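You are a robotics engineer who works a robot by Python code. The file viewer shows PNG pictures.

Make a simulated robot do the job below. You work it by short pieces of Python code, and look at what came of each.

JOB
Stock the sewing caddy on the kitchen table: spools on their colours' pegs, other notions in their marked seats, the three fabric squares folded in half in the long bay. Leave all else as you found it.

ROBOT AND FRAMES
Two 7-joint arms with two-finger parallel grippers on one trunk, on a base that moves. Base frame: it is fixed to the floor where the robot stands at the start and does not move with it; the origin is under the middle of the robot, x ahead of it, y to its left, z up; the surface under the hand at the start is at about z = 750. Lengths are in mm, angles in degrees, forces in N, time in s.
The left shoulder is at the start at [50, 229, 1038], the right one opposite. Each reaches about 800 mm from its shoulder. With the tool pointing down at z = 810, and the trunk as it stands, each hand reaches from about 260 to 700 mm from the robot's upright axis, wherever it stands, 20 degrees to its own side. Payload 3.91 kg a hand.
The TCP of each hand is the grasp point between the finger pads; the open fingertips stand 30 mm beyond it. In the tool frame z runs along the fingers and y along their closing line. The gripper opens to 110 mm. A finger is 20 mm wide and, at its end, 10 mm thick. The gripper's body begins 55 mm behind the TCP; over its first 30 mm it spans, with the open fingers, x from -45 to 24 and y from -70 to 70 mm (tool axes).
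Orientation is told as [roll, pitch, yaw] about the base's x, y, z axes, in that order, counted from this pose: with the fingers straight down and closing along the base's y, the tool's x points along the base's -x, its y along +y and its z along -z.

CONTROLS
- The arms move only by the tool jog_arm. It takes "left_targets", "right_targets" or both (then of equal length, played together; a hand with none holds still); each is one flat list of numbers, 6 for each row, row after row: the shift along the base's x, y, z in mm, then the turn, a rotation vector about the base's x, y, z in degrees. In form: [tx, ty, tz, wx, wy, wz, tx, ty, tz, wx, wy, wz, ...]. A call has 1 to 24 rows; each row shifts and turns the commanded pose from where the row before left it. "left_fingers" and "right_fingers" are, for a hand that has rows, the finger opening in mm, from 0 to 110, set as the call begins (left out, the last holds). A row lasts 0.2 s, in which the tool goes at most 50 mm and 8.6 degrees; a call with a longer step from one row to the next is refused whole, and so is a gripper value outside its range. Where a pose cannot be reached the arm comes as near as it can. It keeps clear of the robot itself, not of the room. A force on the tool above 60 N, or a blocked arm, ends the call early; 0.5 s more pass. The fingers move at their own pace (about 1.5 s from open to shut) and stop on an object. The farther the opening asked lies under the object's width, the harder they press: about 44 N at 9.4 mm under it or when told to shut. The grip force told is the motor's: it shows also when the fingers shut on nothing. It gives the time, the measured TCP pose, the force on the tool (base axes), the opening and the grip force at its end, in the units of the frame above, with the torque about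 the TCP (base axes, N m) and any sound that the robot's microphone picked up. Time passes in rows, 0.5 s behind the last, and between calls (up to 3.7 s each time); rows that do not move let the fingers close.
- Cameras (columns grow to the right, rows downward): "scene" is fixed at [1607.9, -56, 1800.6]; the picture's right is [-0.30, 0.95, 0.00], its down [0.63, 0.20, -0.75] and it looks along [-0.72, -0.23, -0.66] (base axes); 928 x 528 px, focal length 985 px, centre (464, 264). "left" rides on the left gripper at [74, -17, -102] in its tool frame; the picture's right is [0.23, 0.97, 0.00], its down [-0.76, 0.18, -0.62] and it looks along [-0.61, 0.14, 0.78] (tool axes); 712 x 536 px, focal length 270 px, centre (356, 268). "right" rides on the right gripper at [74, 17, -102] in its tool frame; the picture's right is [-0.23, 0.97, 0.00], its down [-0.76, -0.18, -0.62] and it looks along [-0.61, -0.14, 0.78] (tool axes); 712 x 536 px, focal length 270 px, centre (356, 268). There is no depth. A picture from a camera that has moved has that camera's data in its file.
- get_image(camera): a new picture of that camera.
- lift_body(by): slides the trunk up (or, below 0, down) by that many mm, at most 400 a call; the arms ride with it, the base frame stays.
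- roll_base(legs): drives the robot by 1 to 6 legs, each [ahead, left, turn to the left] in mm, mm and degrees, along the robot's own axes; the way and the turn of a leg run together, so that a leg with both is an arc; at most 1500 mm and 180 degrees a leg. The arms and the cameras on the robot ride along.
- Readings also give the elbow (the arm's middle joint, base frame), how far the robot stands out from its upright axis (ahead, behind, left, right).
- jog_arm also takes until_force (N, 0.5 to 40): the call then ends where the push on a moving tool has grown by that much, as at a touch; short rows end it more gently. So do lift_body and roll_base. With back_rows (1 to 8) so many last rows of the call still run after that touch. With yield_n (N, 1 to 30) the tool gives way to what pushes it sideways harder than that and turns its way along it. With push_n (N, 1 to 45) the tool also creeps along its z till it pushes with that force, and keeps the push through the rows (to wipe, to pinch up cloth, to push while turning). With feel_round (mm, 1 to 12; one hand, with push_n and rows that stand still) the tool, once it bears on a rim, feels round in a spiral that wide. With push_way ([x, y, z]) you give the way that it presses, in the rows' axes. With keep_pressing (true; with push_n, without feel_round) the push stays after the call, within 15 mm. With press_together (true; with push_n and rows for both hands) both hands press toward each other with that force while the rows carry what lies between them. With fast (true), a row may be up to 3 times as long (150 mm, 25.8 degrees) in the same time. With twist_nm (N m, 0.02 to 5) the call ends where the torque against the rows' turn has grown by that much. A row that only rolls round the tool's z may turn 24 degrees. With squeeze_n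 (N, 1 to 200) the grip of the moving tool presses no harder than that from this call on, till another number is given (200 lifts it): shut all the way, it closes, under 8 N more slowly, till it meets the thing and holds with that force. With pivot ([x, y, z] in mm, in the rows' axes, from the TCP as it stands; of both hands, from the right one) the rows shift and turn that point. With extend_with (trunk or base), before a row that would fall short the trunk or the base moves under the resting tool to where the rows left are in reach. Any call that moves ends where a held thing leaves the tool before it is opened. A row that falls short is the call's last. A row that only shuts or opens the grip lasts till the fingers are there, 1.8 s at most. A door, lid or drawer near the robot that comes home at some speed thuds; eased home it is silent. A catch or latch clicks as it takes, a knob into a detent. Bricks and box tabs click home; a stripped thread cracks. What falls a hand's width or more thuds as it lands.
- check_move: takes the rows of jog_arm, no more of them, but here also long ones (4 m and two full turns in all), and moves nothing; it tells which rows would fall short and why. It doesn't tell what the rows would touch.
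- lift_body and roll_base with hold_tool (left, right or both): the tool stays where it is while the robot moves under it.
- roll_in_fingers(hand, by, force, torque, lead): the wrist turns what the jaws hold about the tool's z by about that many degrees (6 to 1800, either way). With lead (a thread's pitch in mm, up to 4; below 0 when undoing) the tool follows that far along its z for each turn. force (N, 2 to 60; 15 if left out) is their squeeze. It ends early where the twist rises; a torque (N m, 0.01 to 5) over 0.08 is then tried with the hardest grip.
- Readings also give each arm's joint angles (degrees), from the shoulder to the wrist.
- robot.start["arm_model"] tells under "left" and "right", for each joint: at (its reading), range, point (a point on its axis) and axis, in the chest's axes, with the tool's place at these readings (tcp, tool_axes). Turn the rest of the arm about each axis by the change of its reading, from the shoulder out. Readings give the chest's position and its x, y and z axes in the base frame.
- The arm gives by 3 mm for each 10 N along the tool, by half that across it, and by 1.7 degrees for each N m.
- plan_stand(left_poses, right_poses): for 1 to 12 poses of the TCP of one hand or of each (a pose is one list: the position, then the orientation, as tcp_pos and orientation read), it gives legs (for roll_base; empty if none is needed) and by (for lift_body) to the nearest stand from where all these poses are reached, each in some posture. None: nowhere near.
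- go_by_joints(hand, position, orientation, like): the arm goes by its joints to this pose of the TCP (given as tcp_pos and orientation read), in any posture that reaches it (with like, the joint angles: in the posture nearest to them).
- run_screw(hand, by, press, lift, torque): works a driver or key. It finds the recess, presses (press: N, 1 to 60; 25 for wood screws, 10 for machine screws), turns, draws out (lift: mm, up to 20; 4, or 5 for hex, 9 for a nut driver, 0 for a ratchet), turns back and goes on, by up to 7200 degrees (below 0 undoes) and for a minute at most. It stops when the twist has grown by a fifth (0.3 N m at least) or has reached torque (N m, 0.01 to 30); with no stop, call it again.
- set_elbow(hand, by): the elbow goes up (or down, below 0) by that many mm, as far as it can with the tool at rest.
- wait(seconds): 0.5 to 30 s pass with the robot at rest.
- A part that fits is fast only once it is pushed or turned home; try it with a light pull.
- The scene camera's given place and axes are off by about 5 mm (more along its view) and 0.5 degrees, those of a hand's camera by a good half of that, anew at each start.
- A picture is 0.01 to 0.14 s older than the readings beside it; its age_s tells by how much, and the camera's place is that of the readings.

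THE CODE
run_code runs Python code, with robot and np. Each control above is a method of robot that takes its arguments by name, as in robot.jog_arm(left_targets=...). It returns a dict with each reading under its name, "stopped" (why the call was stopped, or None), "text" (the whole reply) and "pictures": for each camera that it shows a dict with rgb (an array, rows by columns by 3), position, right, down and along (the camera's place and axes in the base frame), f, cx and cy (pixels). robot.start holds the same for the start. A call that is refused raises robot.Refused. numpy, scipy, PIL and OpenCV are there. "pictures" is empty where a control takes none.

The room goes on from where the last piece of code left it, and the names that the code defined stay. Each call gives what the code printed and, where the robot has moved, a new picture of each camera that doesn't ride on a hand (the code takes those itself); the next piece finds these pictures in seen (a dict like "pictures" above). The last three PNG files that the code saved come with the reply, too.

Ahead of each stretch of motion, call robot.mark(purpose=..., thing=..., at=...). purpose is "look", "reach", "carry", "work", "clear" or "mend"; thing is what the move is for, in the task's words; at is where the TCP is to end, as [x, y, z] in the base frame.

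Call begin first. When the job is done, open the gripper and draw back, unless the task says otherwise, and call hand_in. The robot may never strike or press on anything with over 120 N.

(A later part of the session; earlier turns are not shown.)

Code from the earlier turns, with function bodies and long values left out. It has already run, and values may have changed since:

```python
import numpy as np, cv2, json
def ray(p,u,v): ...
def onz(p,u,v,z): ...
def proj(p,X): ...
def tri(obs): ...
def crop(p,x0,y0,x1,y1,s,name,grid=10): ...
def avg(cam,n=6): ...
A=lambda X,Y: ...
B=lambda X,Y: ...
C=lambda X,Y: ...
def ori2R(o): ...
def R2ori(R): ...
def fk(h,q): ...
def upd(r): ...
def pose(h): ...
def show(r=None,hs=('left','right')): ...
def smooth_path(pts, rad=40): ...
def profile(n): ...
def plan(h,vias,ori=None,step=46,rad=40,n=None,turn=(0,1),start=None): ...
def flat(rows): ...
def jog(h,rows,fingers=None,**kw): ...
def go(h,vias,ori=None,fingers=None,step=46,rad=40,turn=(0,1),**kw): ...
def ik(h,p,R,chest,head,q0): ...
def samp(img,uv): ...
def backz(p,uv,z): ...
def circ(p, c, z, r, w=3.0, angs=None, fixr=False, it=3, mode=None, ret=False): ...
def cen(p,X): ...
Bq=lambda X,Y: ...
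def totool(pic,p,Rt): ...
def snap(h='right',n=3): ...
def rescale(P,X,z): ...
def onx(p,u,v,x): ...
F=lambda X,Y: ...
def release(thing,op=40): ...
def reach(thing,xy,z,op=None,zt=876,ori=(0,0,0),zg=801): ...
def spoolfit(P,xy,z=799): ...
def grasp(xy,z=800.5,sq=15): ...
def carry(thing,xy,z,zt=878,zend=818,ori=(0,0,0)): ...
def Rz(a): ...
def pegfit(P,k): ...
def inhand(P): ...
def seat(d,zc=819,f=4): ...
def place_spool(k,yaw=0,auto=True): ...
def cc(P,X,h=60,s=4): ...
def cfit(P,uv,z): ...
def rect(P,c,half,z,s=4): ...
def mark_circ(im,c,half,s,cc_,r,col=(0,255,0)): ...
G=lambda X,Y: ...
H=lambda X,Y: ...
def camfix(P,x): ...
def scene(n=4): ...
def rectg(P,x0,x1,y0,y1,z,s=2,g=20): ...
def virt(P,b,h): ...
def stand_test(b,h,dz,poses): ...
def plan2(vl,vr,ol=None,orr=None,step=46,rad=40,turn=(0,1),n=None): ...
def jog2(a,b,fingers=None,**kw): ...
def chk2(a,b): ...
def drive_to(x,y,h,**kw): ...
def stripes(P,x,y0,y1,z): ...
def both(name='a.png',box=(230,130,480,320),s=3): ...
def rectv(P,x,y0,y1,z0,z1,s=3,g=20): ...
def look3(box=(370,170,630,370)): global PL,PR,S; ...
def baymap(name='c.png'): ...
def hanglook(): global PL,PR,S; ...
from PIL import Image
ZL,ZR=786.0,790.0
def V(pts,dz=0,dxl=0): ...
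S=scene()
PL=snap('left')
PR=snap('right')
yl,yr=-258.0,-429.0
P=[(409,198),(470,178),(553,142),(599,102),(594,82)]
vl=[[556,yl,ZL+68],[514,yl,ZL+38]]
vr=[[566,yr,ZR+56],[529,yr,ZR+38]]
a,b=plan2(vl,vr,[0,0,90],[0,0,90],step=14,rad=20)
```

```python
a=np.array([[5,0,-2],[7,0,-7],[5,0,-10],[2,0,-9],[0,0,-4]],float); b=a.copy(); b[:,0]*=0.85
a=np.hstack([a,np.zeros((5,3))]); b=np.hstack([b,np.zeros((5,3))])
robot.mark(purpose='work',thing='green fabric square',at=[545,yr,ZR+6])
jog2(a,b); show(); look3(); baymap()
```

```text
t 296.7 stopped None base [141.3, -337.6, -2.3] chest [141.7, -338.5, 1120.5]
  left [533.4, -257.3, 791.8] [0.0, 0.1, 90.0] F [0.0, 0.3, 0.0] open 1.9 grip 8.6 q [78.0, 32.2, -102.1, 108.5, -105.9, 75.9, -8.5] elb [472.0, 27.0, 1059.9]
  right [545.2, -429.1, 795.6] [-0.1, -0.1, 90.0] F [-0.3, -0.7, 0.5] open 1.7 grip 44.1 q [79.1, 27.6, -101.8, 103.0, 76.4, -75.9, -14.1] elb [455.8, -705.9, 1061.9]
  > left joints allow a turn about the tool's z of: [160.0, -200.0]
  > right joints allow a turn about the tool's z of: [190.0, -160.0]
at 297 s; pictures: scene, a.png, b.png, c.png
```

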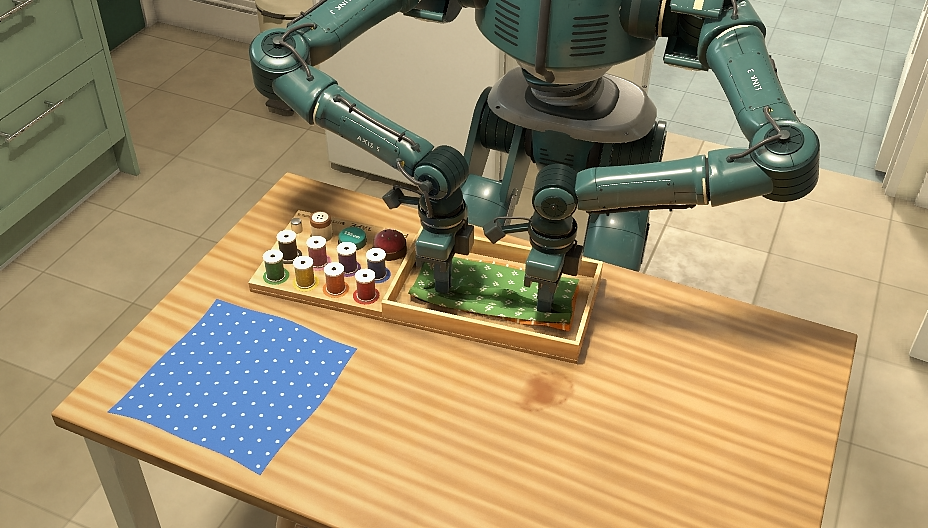

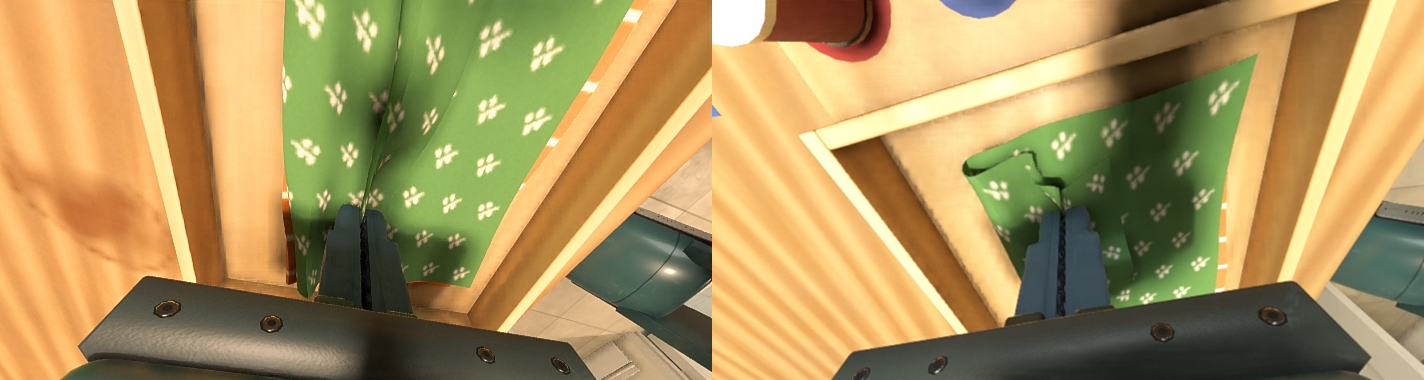

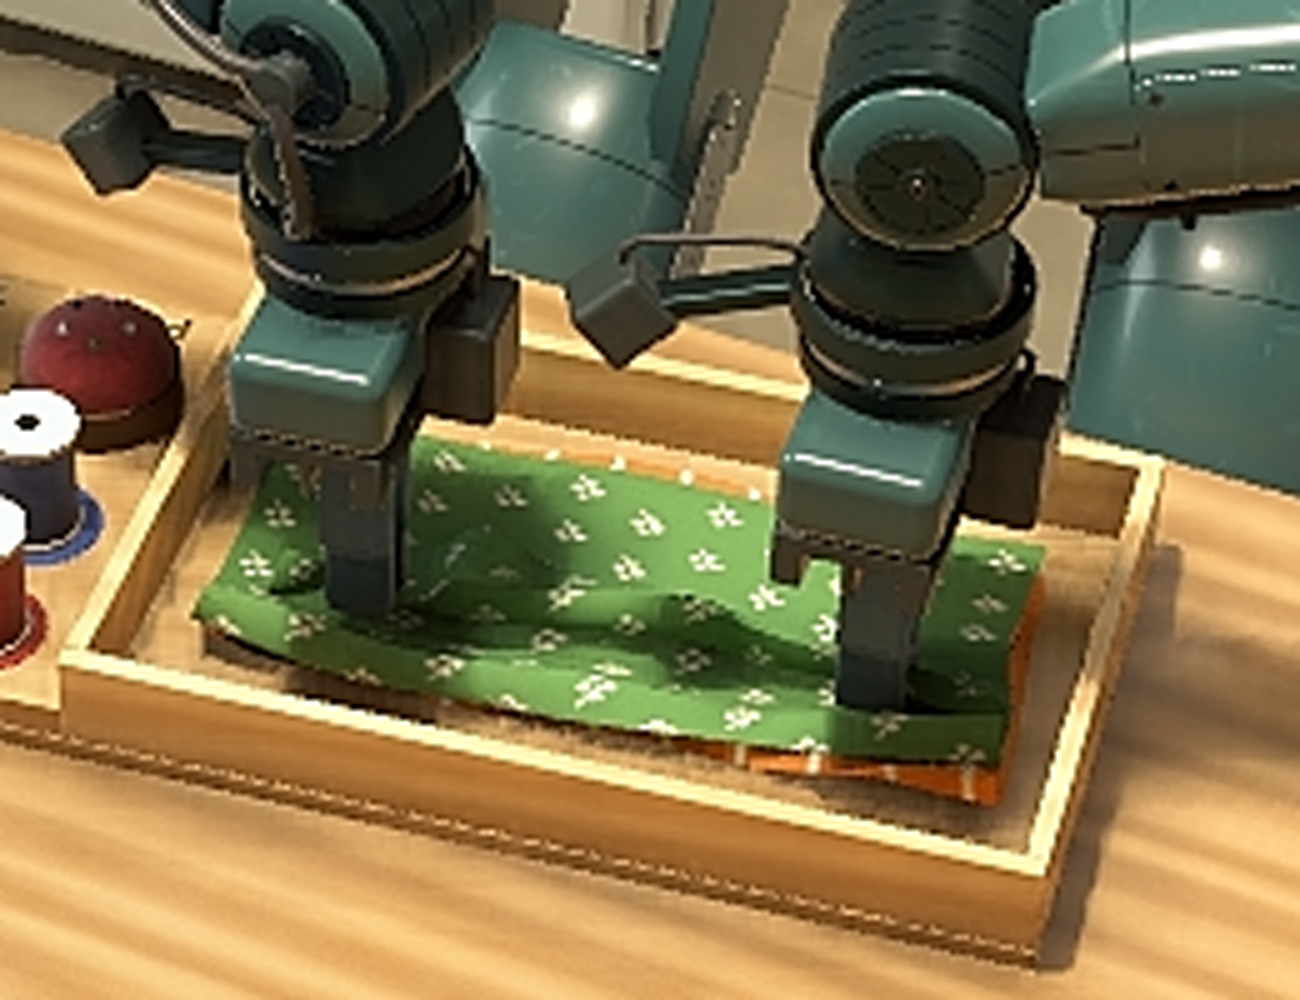

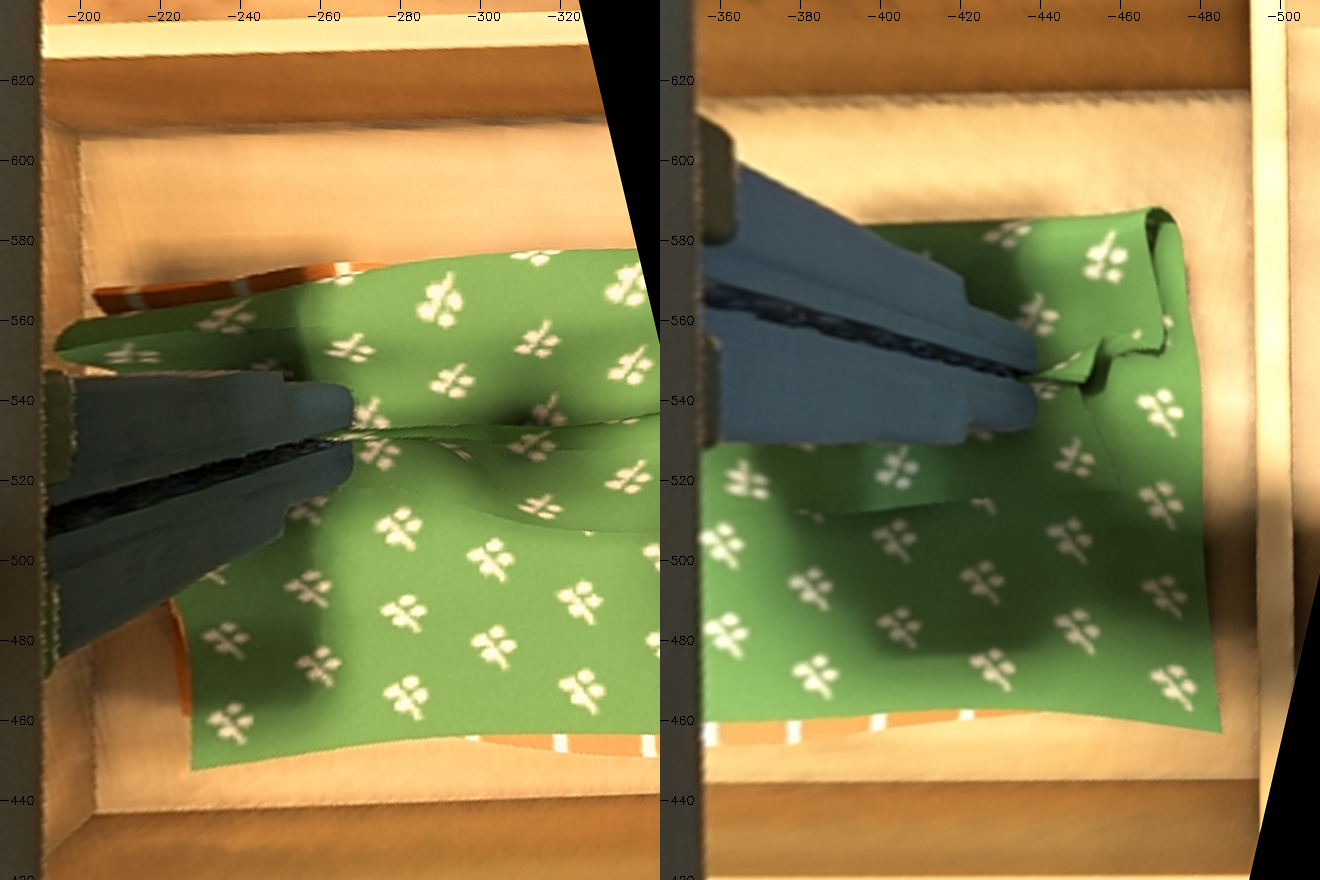

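```python
a=np.array([[-4,0,1.5],[-9,0,1.5],[-10,0,0],[-5,0,0]],float); b=a.copy(); b[:,0]*=20/28
a=np.hstack([a,np.zeros((4,3))]); b=np.hstack([b,np.zeros((4,3))]); b[:,1]=0.3
robot.mark(purpose='work',thing='green fabric square',at=[525,yr,ZR+9])
jog2(a,b); show(); look3(); baymap()
```

```text
t 297.9 stopped None base [141.3, -337.6, -2.3] chest [141.6, -338.5, 1120.5]
  left [505.1, -257.6, 794.4] [-0.1, 0.1, 90.0] F [0.3, 0.4, 0.0] open 1.9 grip 8.3 q [77.6, 33.3, -102.7, 114.5, -108.0, 76.9, -3.4] elb [469.0, 31.8, 1058.1]
  right [525.1, -427.9, 799.1] [-0.1, -0.2, 90.0] F [0.0, -0.8, 0.3] open 1.7 grip 43.8 q [79.0, 28.6, -101.9, 107.6, 75.2, -76.7, -10.5] elb [452.9, -710.9, 1061.9]
  > left joints allow a turn about the tool's z of: [170.0, -180.0]
  > right joints allow a turn about the tool's z of: [190.0, -160.0]
at 298 s; pictures: scene, a.png, b.png, c.png
```

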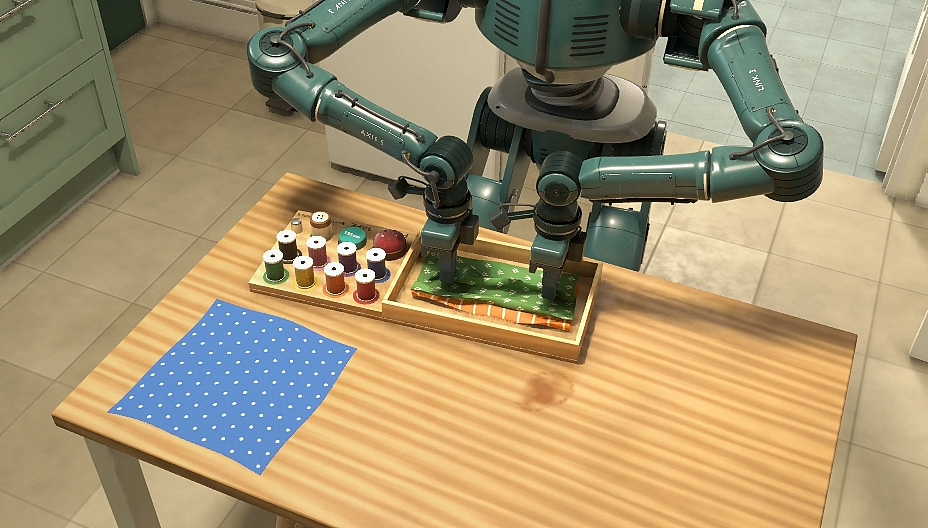

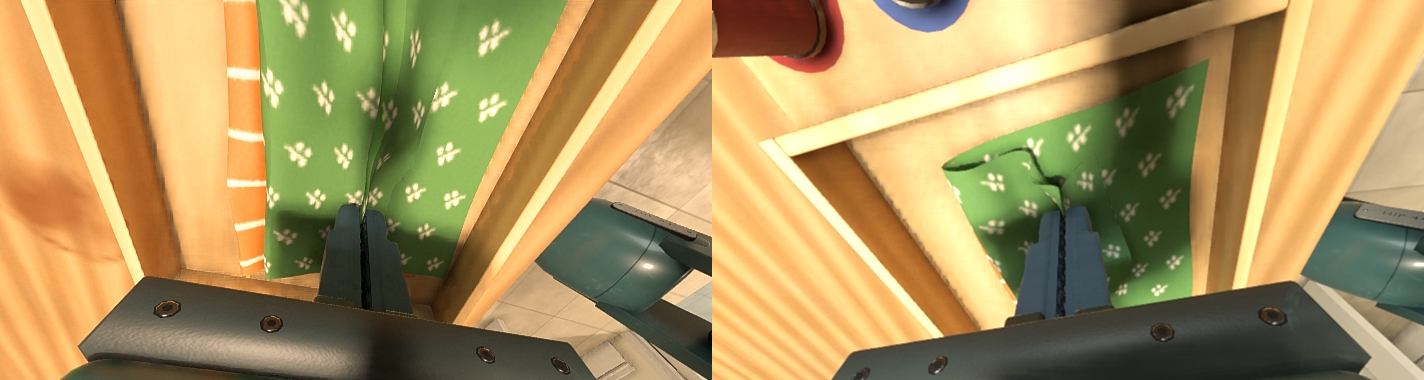

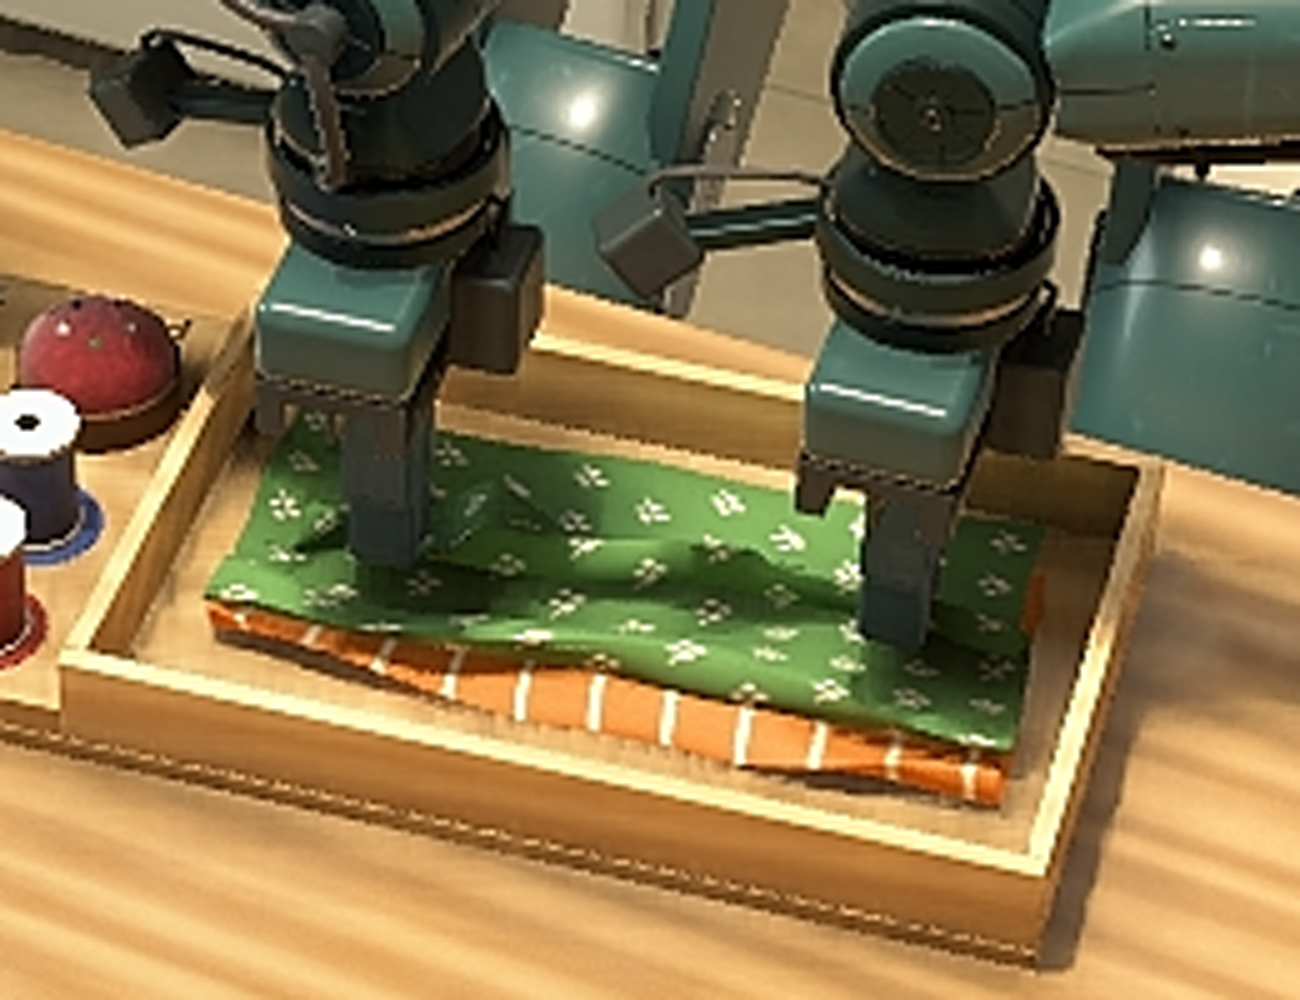

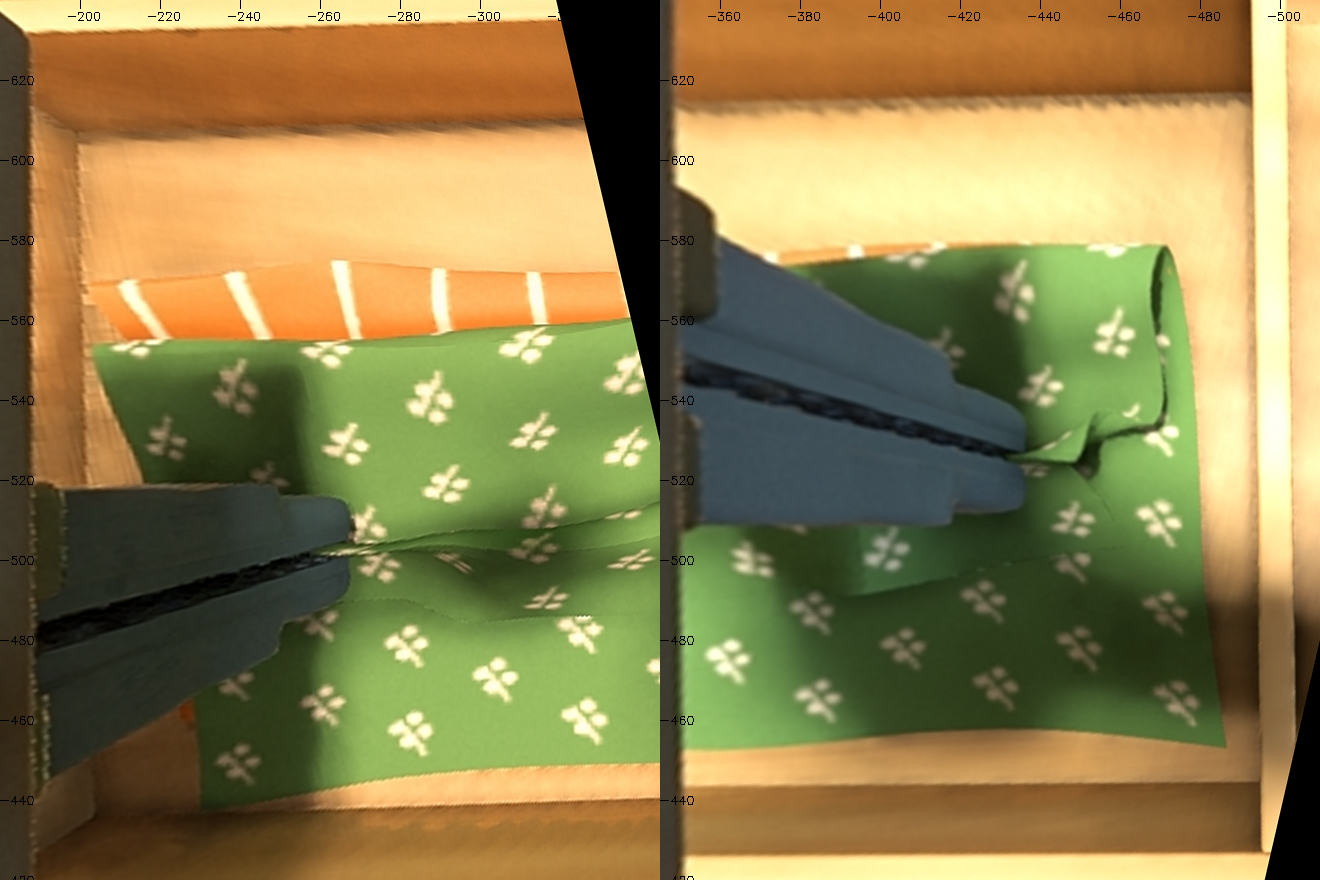

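```python
robot.mark(purpose='clear',thing='green fabric square',at=[505,yr,ZR+50])
a=np.array([[-10,0,-1.5],[-7,0,0],[-3,0,0],[0,0,0],[0,0,6],[0,0,13],[0,0,14],[0,0,8]],float); a=np.hstack([a,np.zeros((len(a),3))])
jog2(a,a,fingers=42); show(); look3(); baymap()
```

```text
t 299.9 stopped None base [141.3, -337.6, -2.3] chest [141.6, -338.5, 1120.6]
  left [485.0, -257.6, 834.4] [0.0, 0.2, 90.0] F [0.2, 0.6, -0.2] open 42.0 grip 0.0 q [81.8, 34.7, -100.8, 121.4, -104.0, 80.3, 0.8] elb [469.1, 38.1, 1077.9]
  right [504.6, -427.6, 838.8] [0.0, -0.2, 90.1] F [-0.5, -0.7, -0.2] open 41.8 grip 0.3 q [82.2, 30.4, -99.1, 114.6, 78.3, -80.9, -6.6] elb [450.9, -720.0, 1080.0]
  > left joints allow a turn about the tool's z of: [170.0, -180.0]
  > right joints allow a turn about the tool's z of: [180.0, -160.0]
at 300 s; pictures: scene, a.png, b.png, c.png
```

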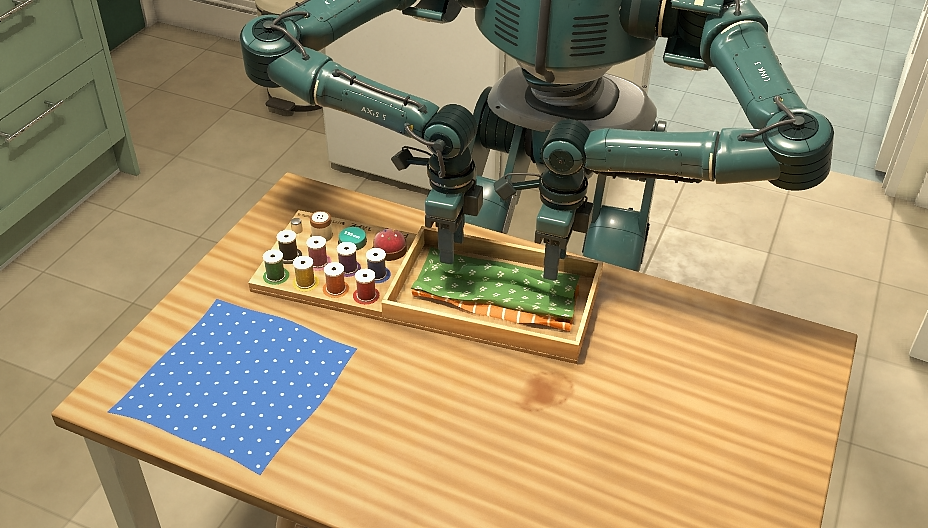

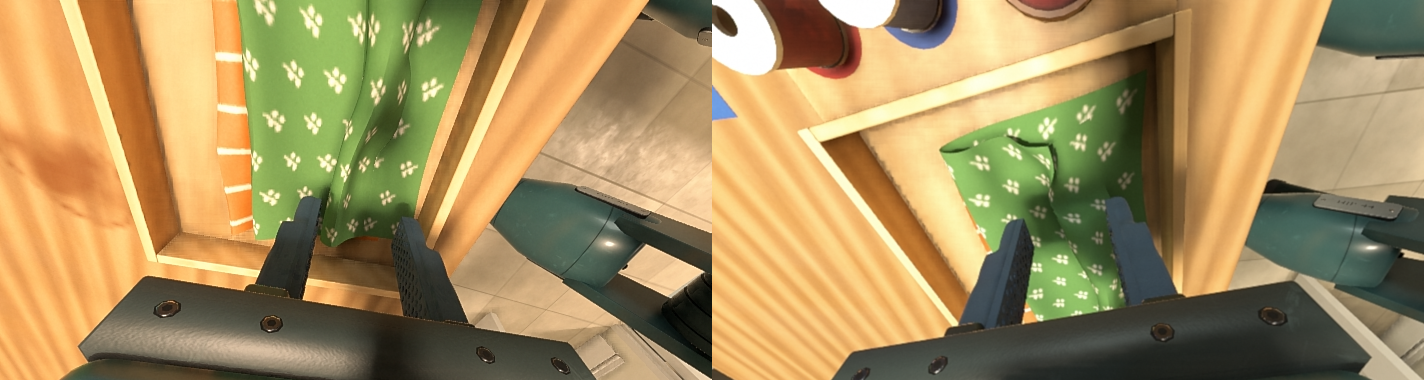

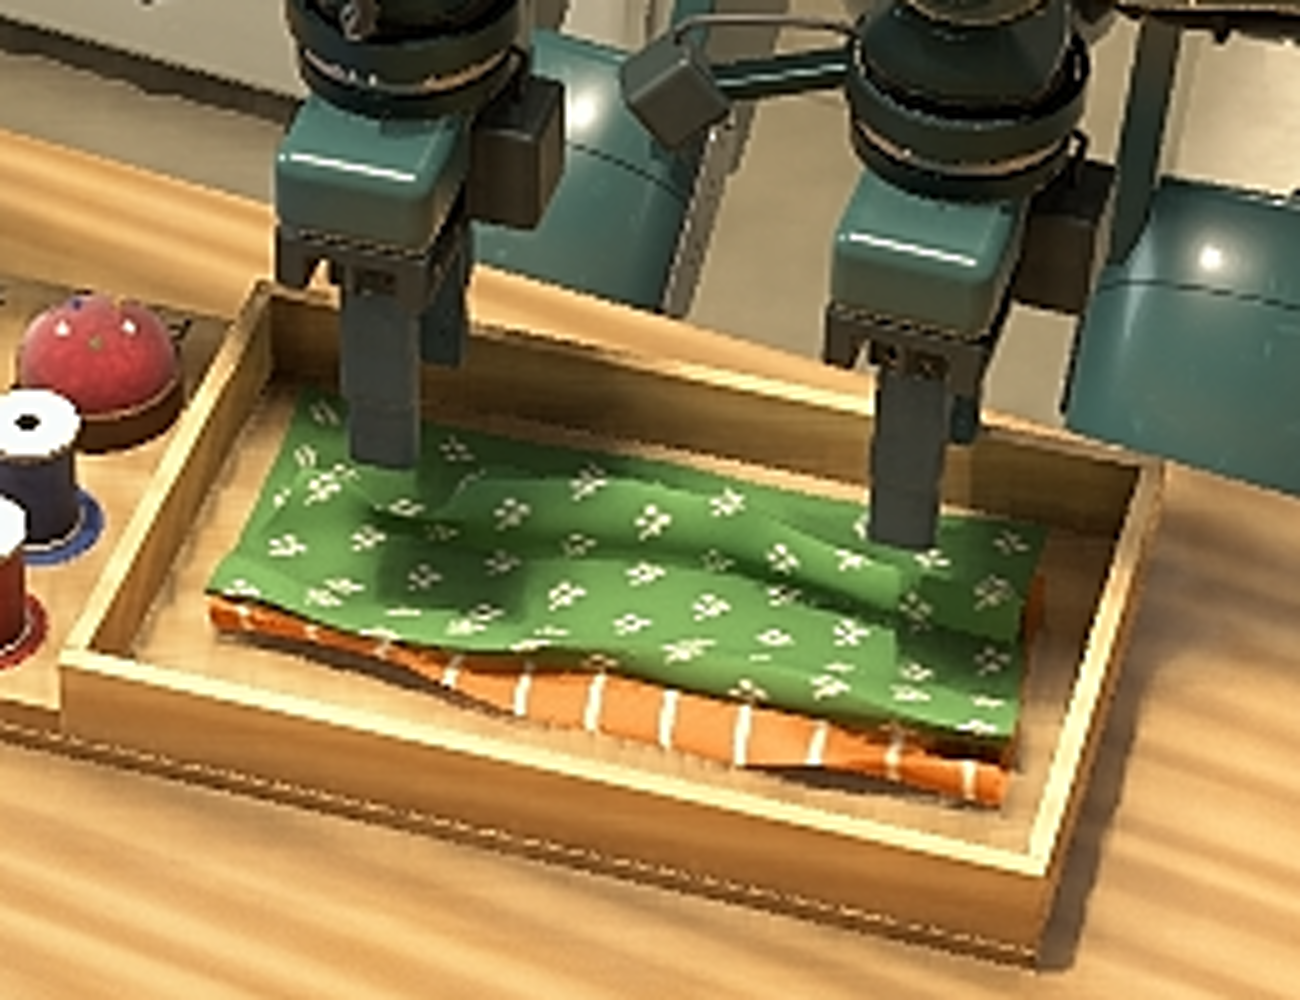

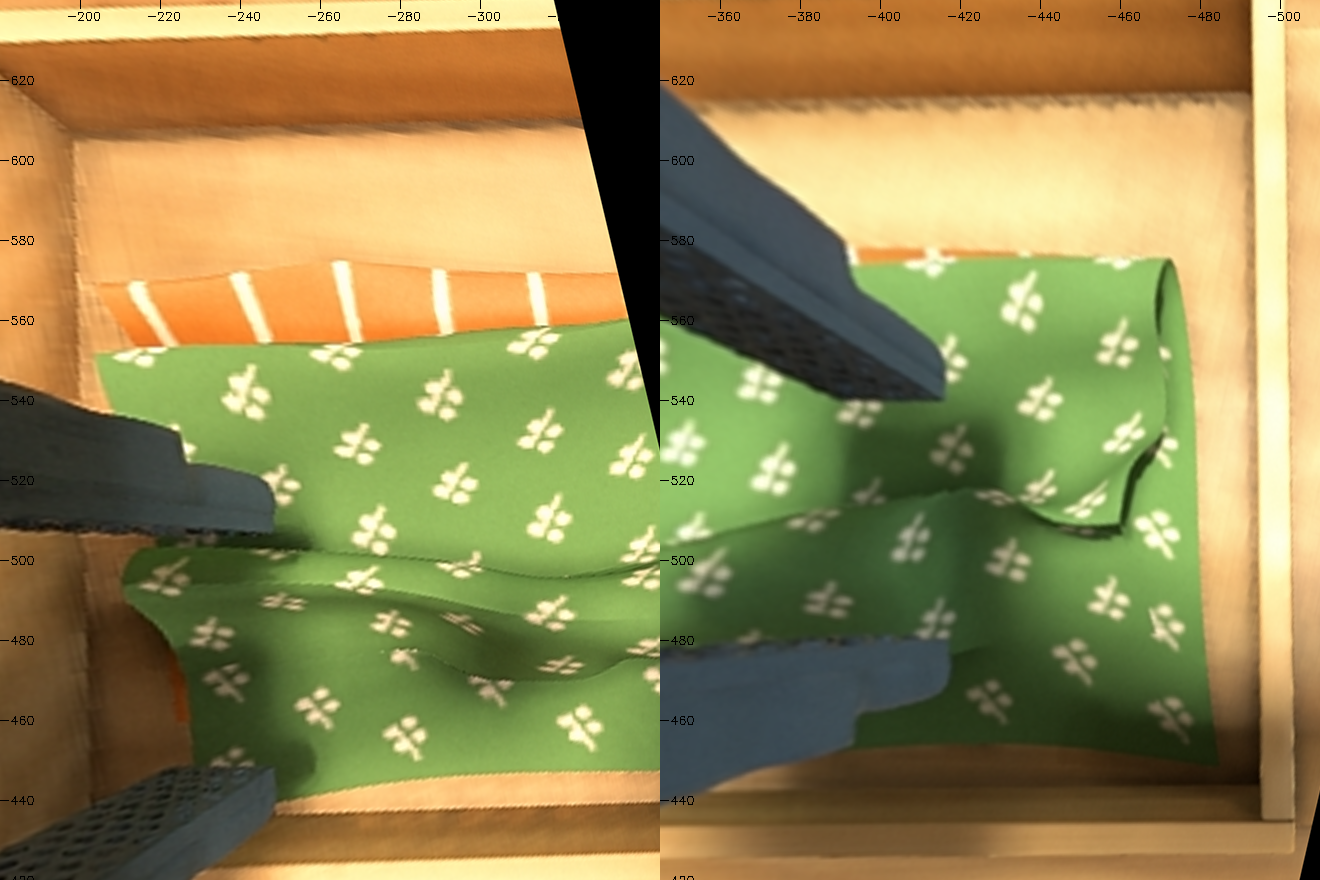

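```python
def enh(P,box,s,name):
    x0,y0,x1,y1=box
    im=P['rgb'][y0:y1,x0:x1].astype(np.float32)
    im=cv2.resize(im,None,fx=s,fy=s,interpolation=cv2.INTER_CUBIC)
    bl=cv2.GaussianBlur(im,(0,0),25)
    out=np.clip((im-bl*0.75)*2.6+30,0,255).astype(np.uint8)
    Image.fromarray(out).save(name)
enh(PL,(220,0,500,270),4,'a.png'); enh(PR,(210,60,460,330),4,'b.png')
crop(S,400,235,590,340,7,'c.png',0)
```

```text
at 300 s; pictures: a.png, b.png, c.png
```

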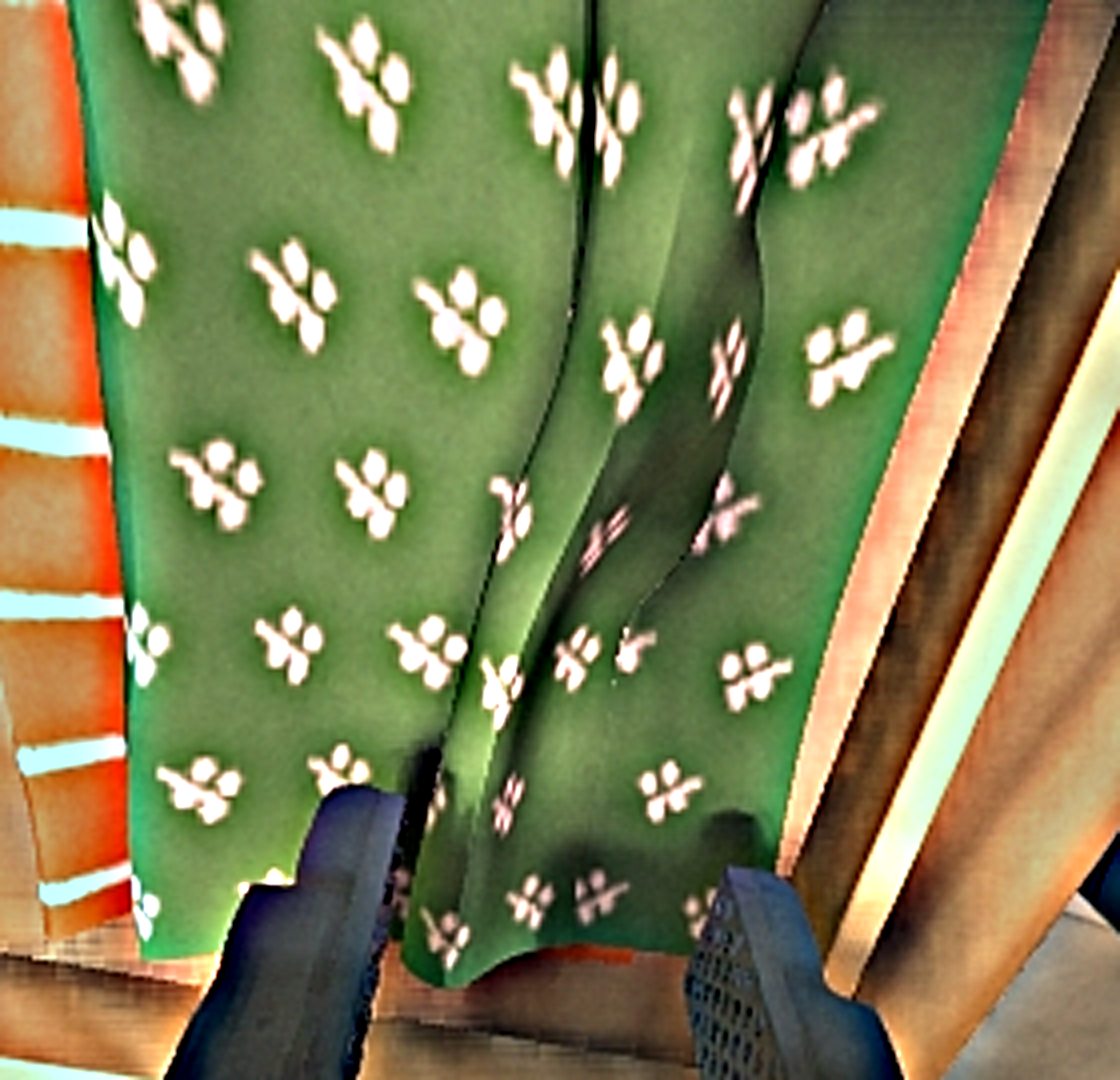

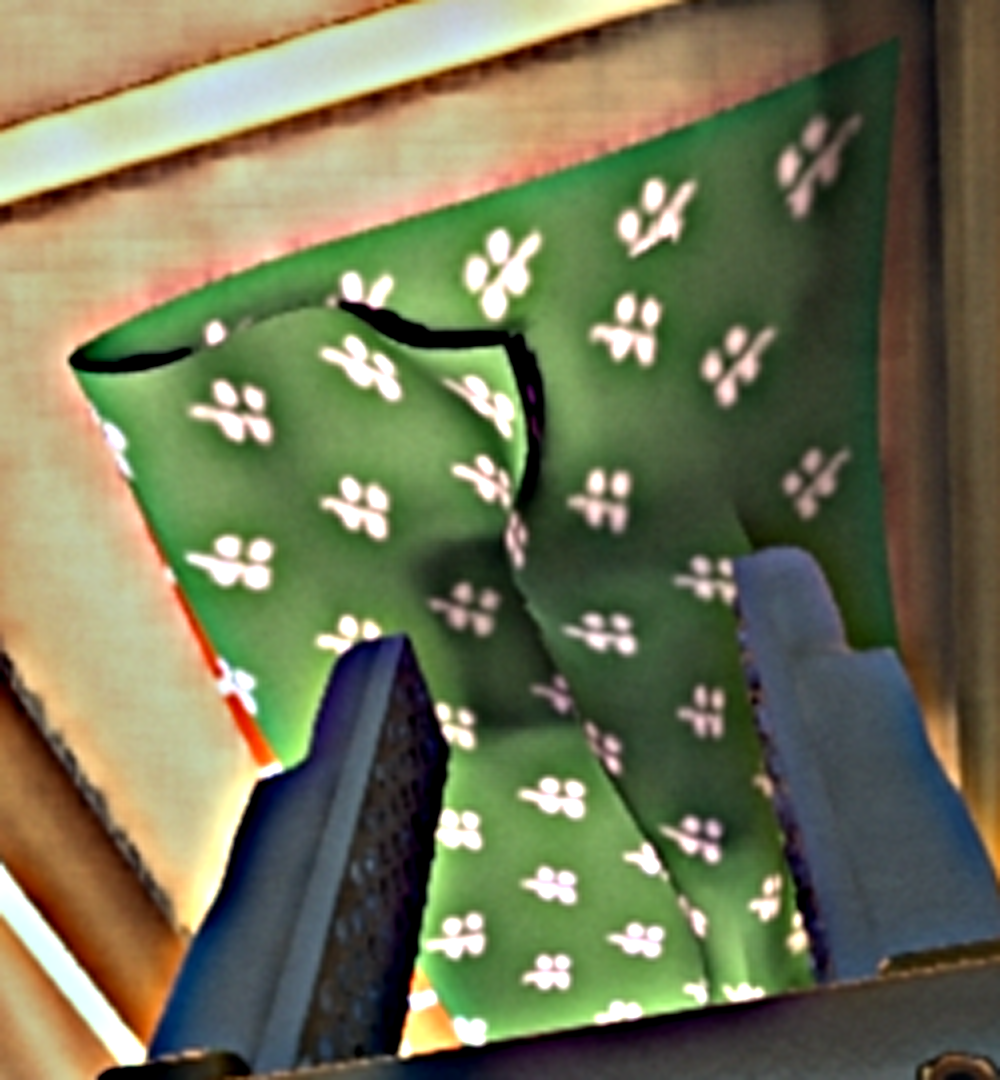

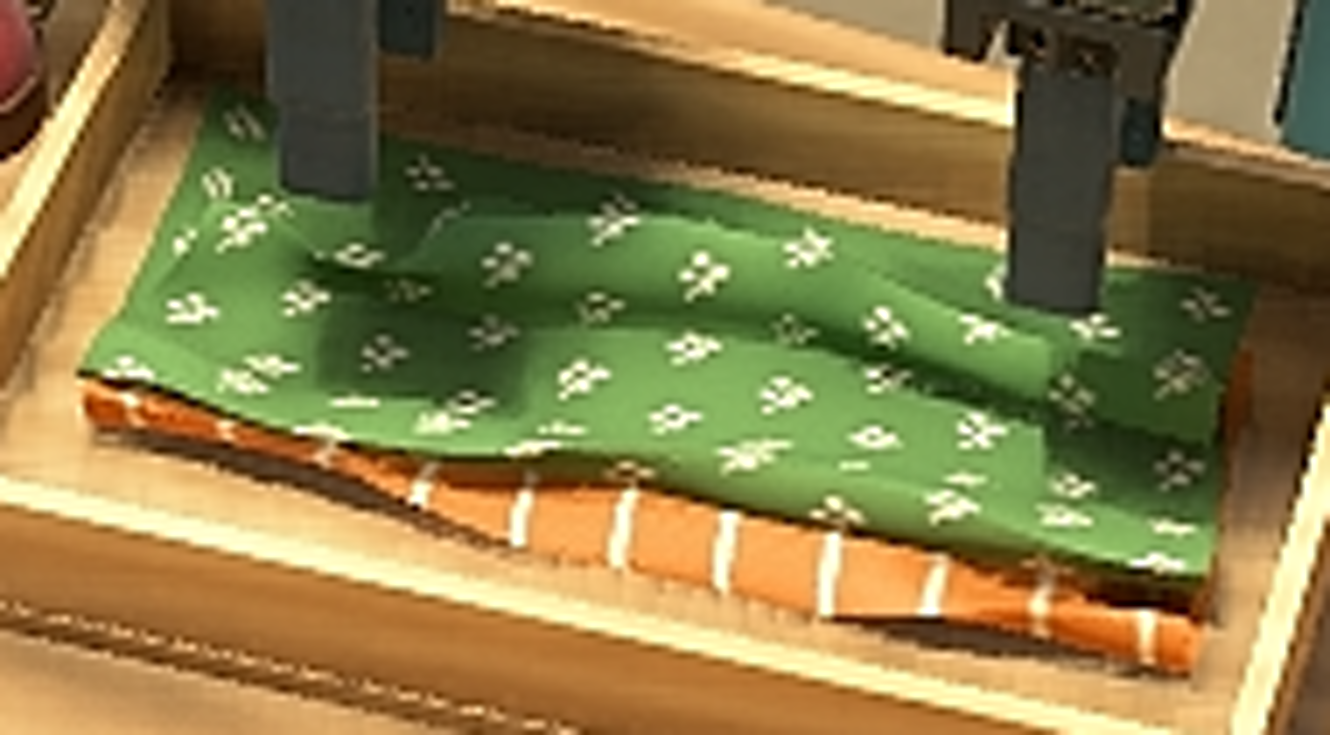

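```python
robot.mark(purpose='work',thing='green fabric square',at=[510,-430,ZR+4])
a,b=plan2([[500,-250,ZL+26],[500,-250,ZL+6]],[[510,-430,ZR+26],[510,-430,ZR+7]],[0,0,90],[0,0,90],step=14,rad=8)
jog2(a,b,fingers=26); show()
jog2(np.zeros((4,6)),np.zeros((4,6)),push_n=3); show(); look3(); baymap()
```

```text
t 301.5 stopped None base [141.3, -337.6, -2.3] chest [141.6, -338.4, 1119.7]
  left [499.6, -249.6, 791.6] [0.0, 0.1, 90.0] F [0.1, 0.8, 0.5] open 25.9 grip 0.1 q [77.6, 34.8, -103.5, 116.0, -108.6, 76.4, -3.1] elb [464.9, 38.8, 1058.0]
  right [510.8, -430.5, 796.3] [0.0, -0.1, 90.1] F [-0.5, -1.0, -0.2] open 25.7 grip 0.0 q [78.8, 29.6, -102.8, 110.7, 74.0, -76.5, -8.2] elb [449.9, -716.1, 1060.9]
  > left joints allow a turn about the tool's z of: [170.0, -180.0]
  > right joints allow a turn about the tool's z of: [200.0, -160.0]
t 302.7 stopped None base [141.3, -337.6, -2.3] chest [141.6, -338.4, 1119.7]
  left [499.7, -249.8, 788.6] [0.0, 0.1, 90.0] F [0.0, 0.2, 0.6] open 25.9 grip 0.1 q [77.2, 34.7, -103.7, 115.8, -109.0, 76.1, -3.2] elb [464.9, 39.1, 1056.0]
  right [510.7, -430.9, 791.9] [0.0, -0.1, 90.1] F [-0.2, -0.7, -0.2] open 25.7 grip 0.0 q [78.3, 29.5, -103.0, 110.3, 73.5, -76.2, -8.3] elb [450.0, -715.9, 1059.0]
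  > left joints allow a turn about the tool's z of: [170.0, -200.0]
  > right joints allow a turn about the tool's z of: [200.0, -160.0]
at 303 s; pictures: scene, a.png, b.png, c.png
```

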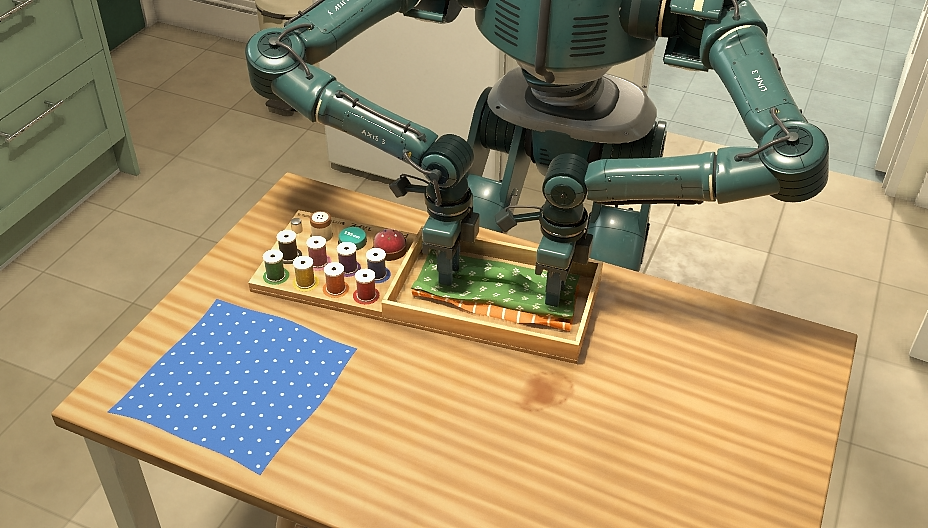

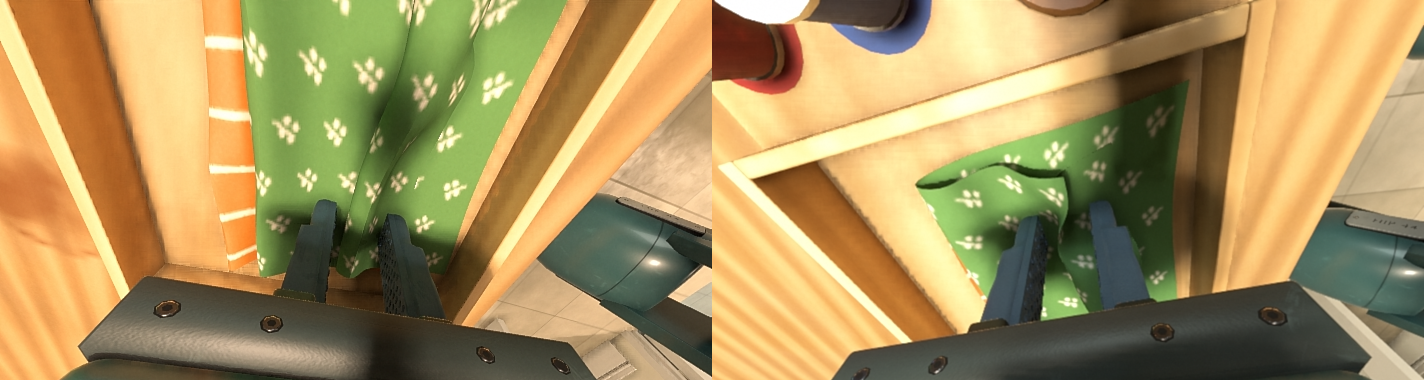

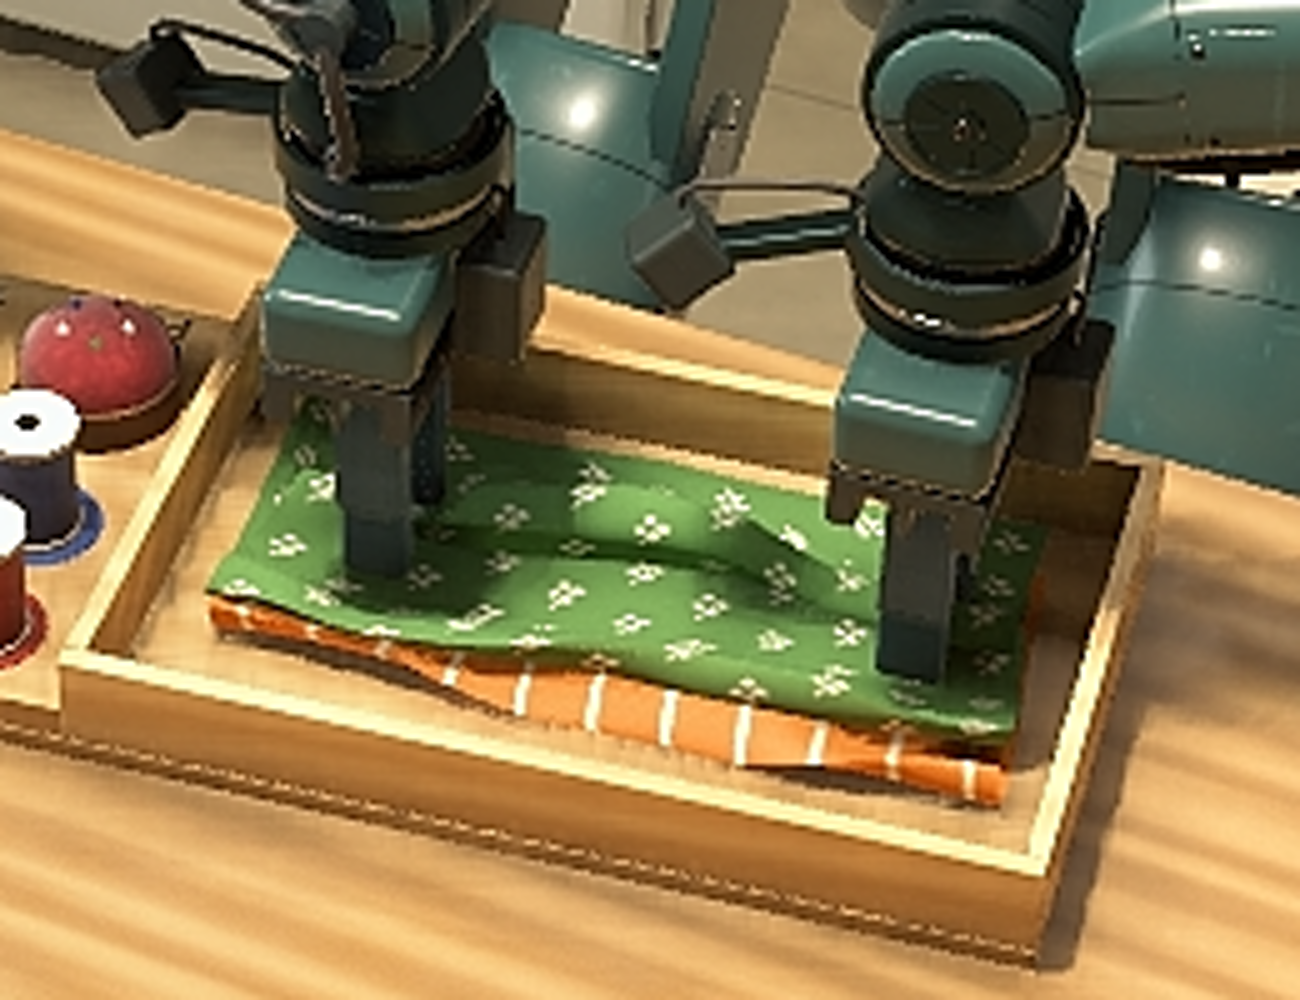

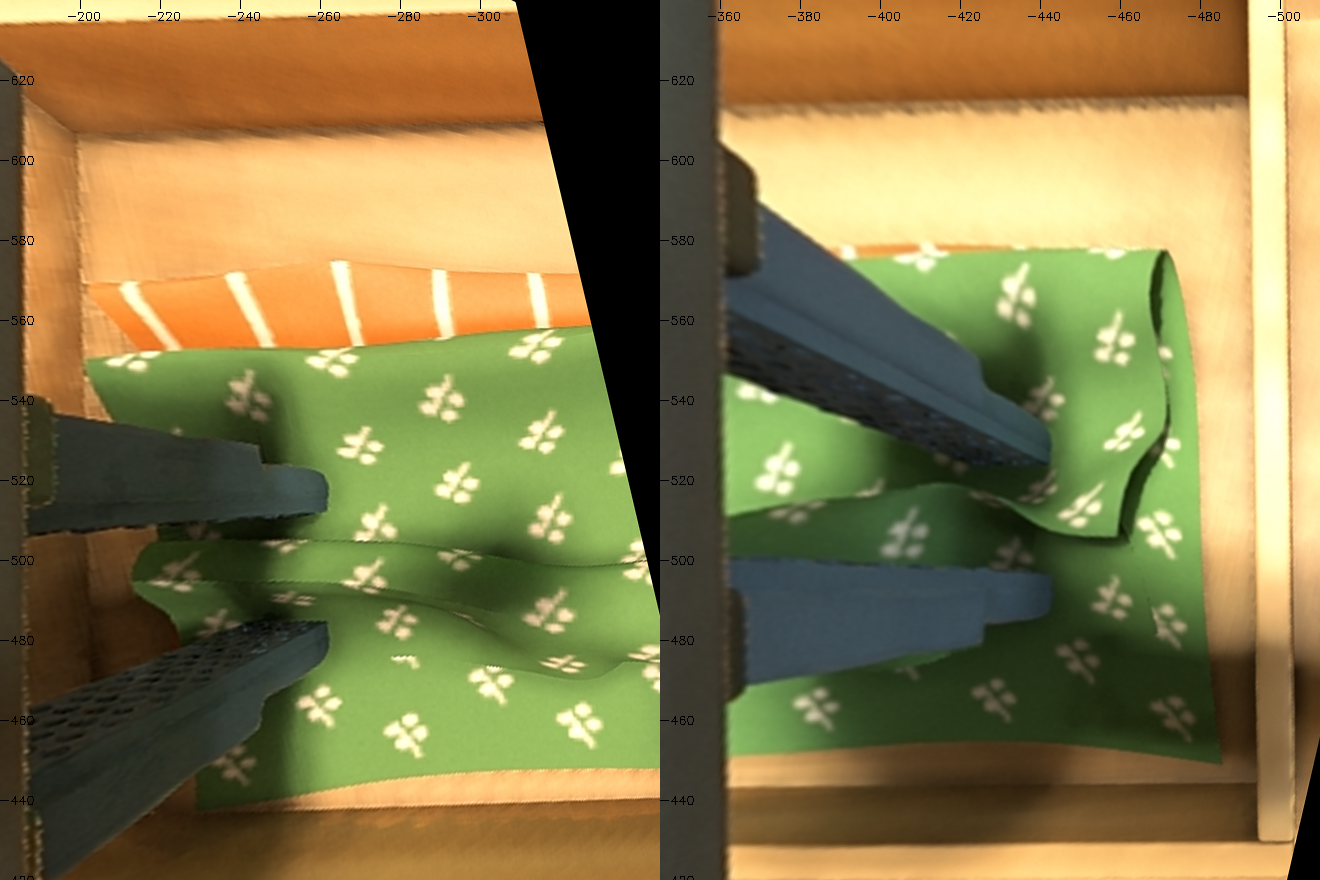

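```python
jog2(np.zeros((4,6)),np.zeros((4,6)),push_n=3); show(); PL=snap('left'); PR=snap('right'); baymap()
```

```text
t 303.8 stopped None base [141.3, -337.6, -2.3] chest [141.3, -338.4, 1119.8]
  left [499.7, -249.8, 787.8] [-0.1, 0.1, 90.0] F [0.0, 0.4, 3.3] open 25.9 grip 0.1 q [77.2, 34.7, -103.7, 115.6, -109.2, 76.0, -3.2] elb [464.9, 39.1, 1056.0]
  right [510.8, -430.8, 790.6] [-0.1, -0.1, 90.1] F [-0.7, -1.4, 4.1] open 25.7 grip 0.1 q [78.1, 29.4, -103.1, 110.1, 73.3, -76.1, -8.4] elb [449.9, -715.1, 1057.9]
  > left joints allow a turn about the tool's z of: [170.0, -200.0]
  > right joints allow a turn about the tool's z of: [200.0, -160.0]
at 304 s; pictures: scene, c.png
```

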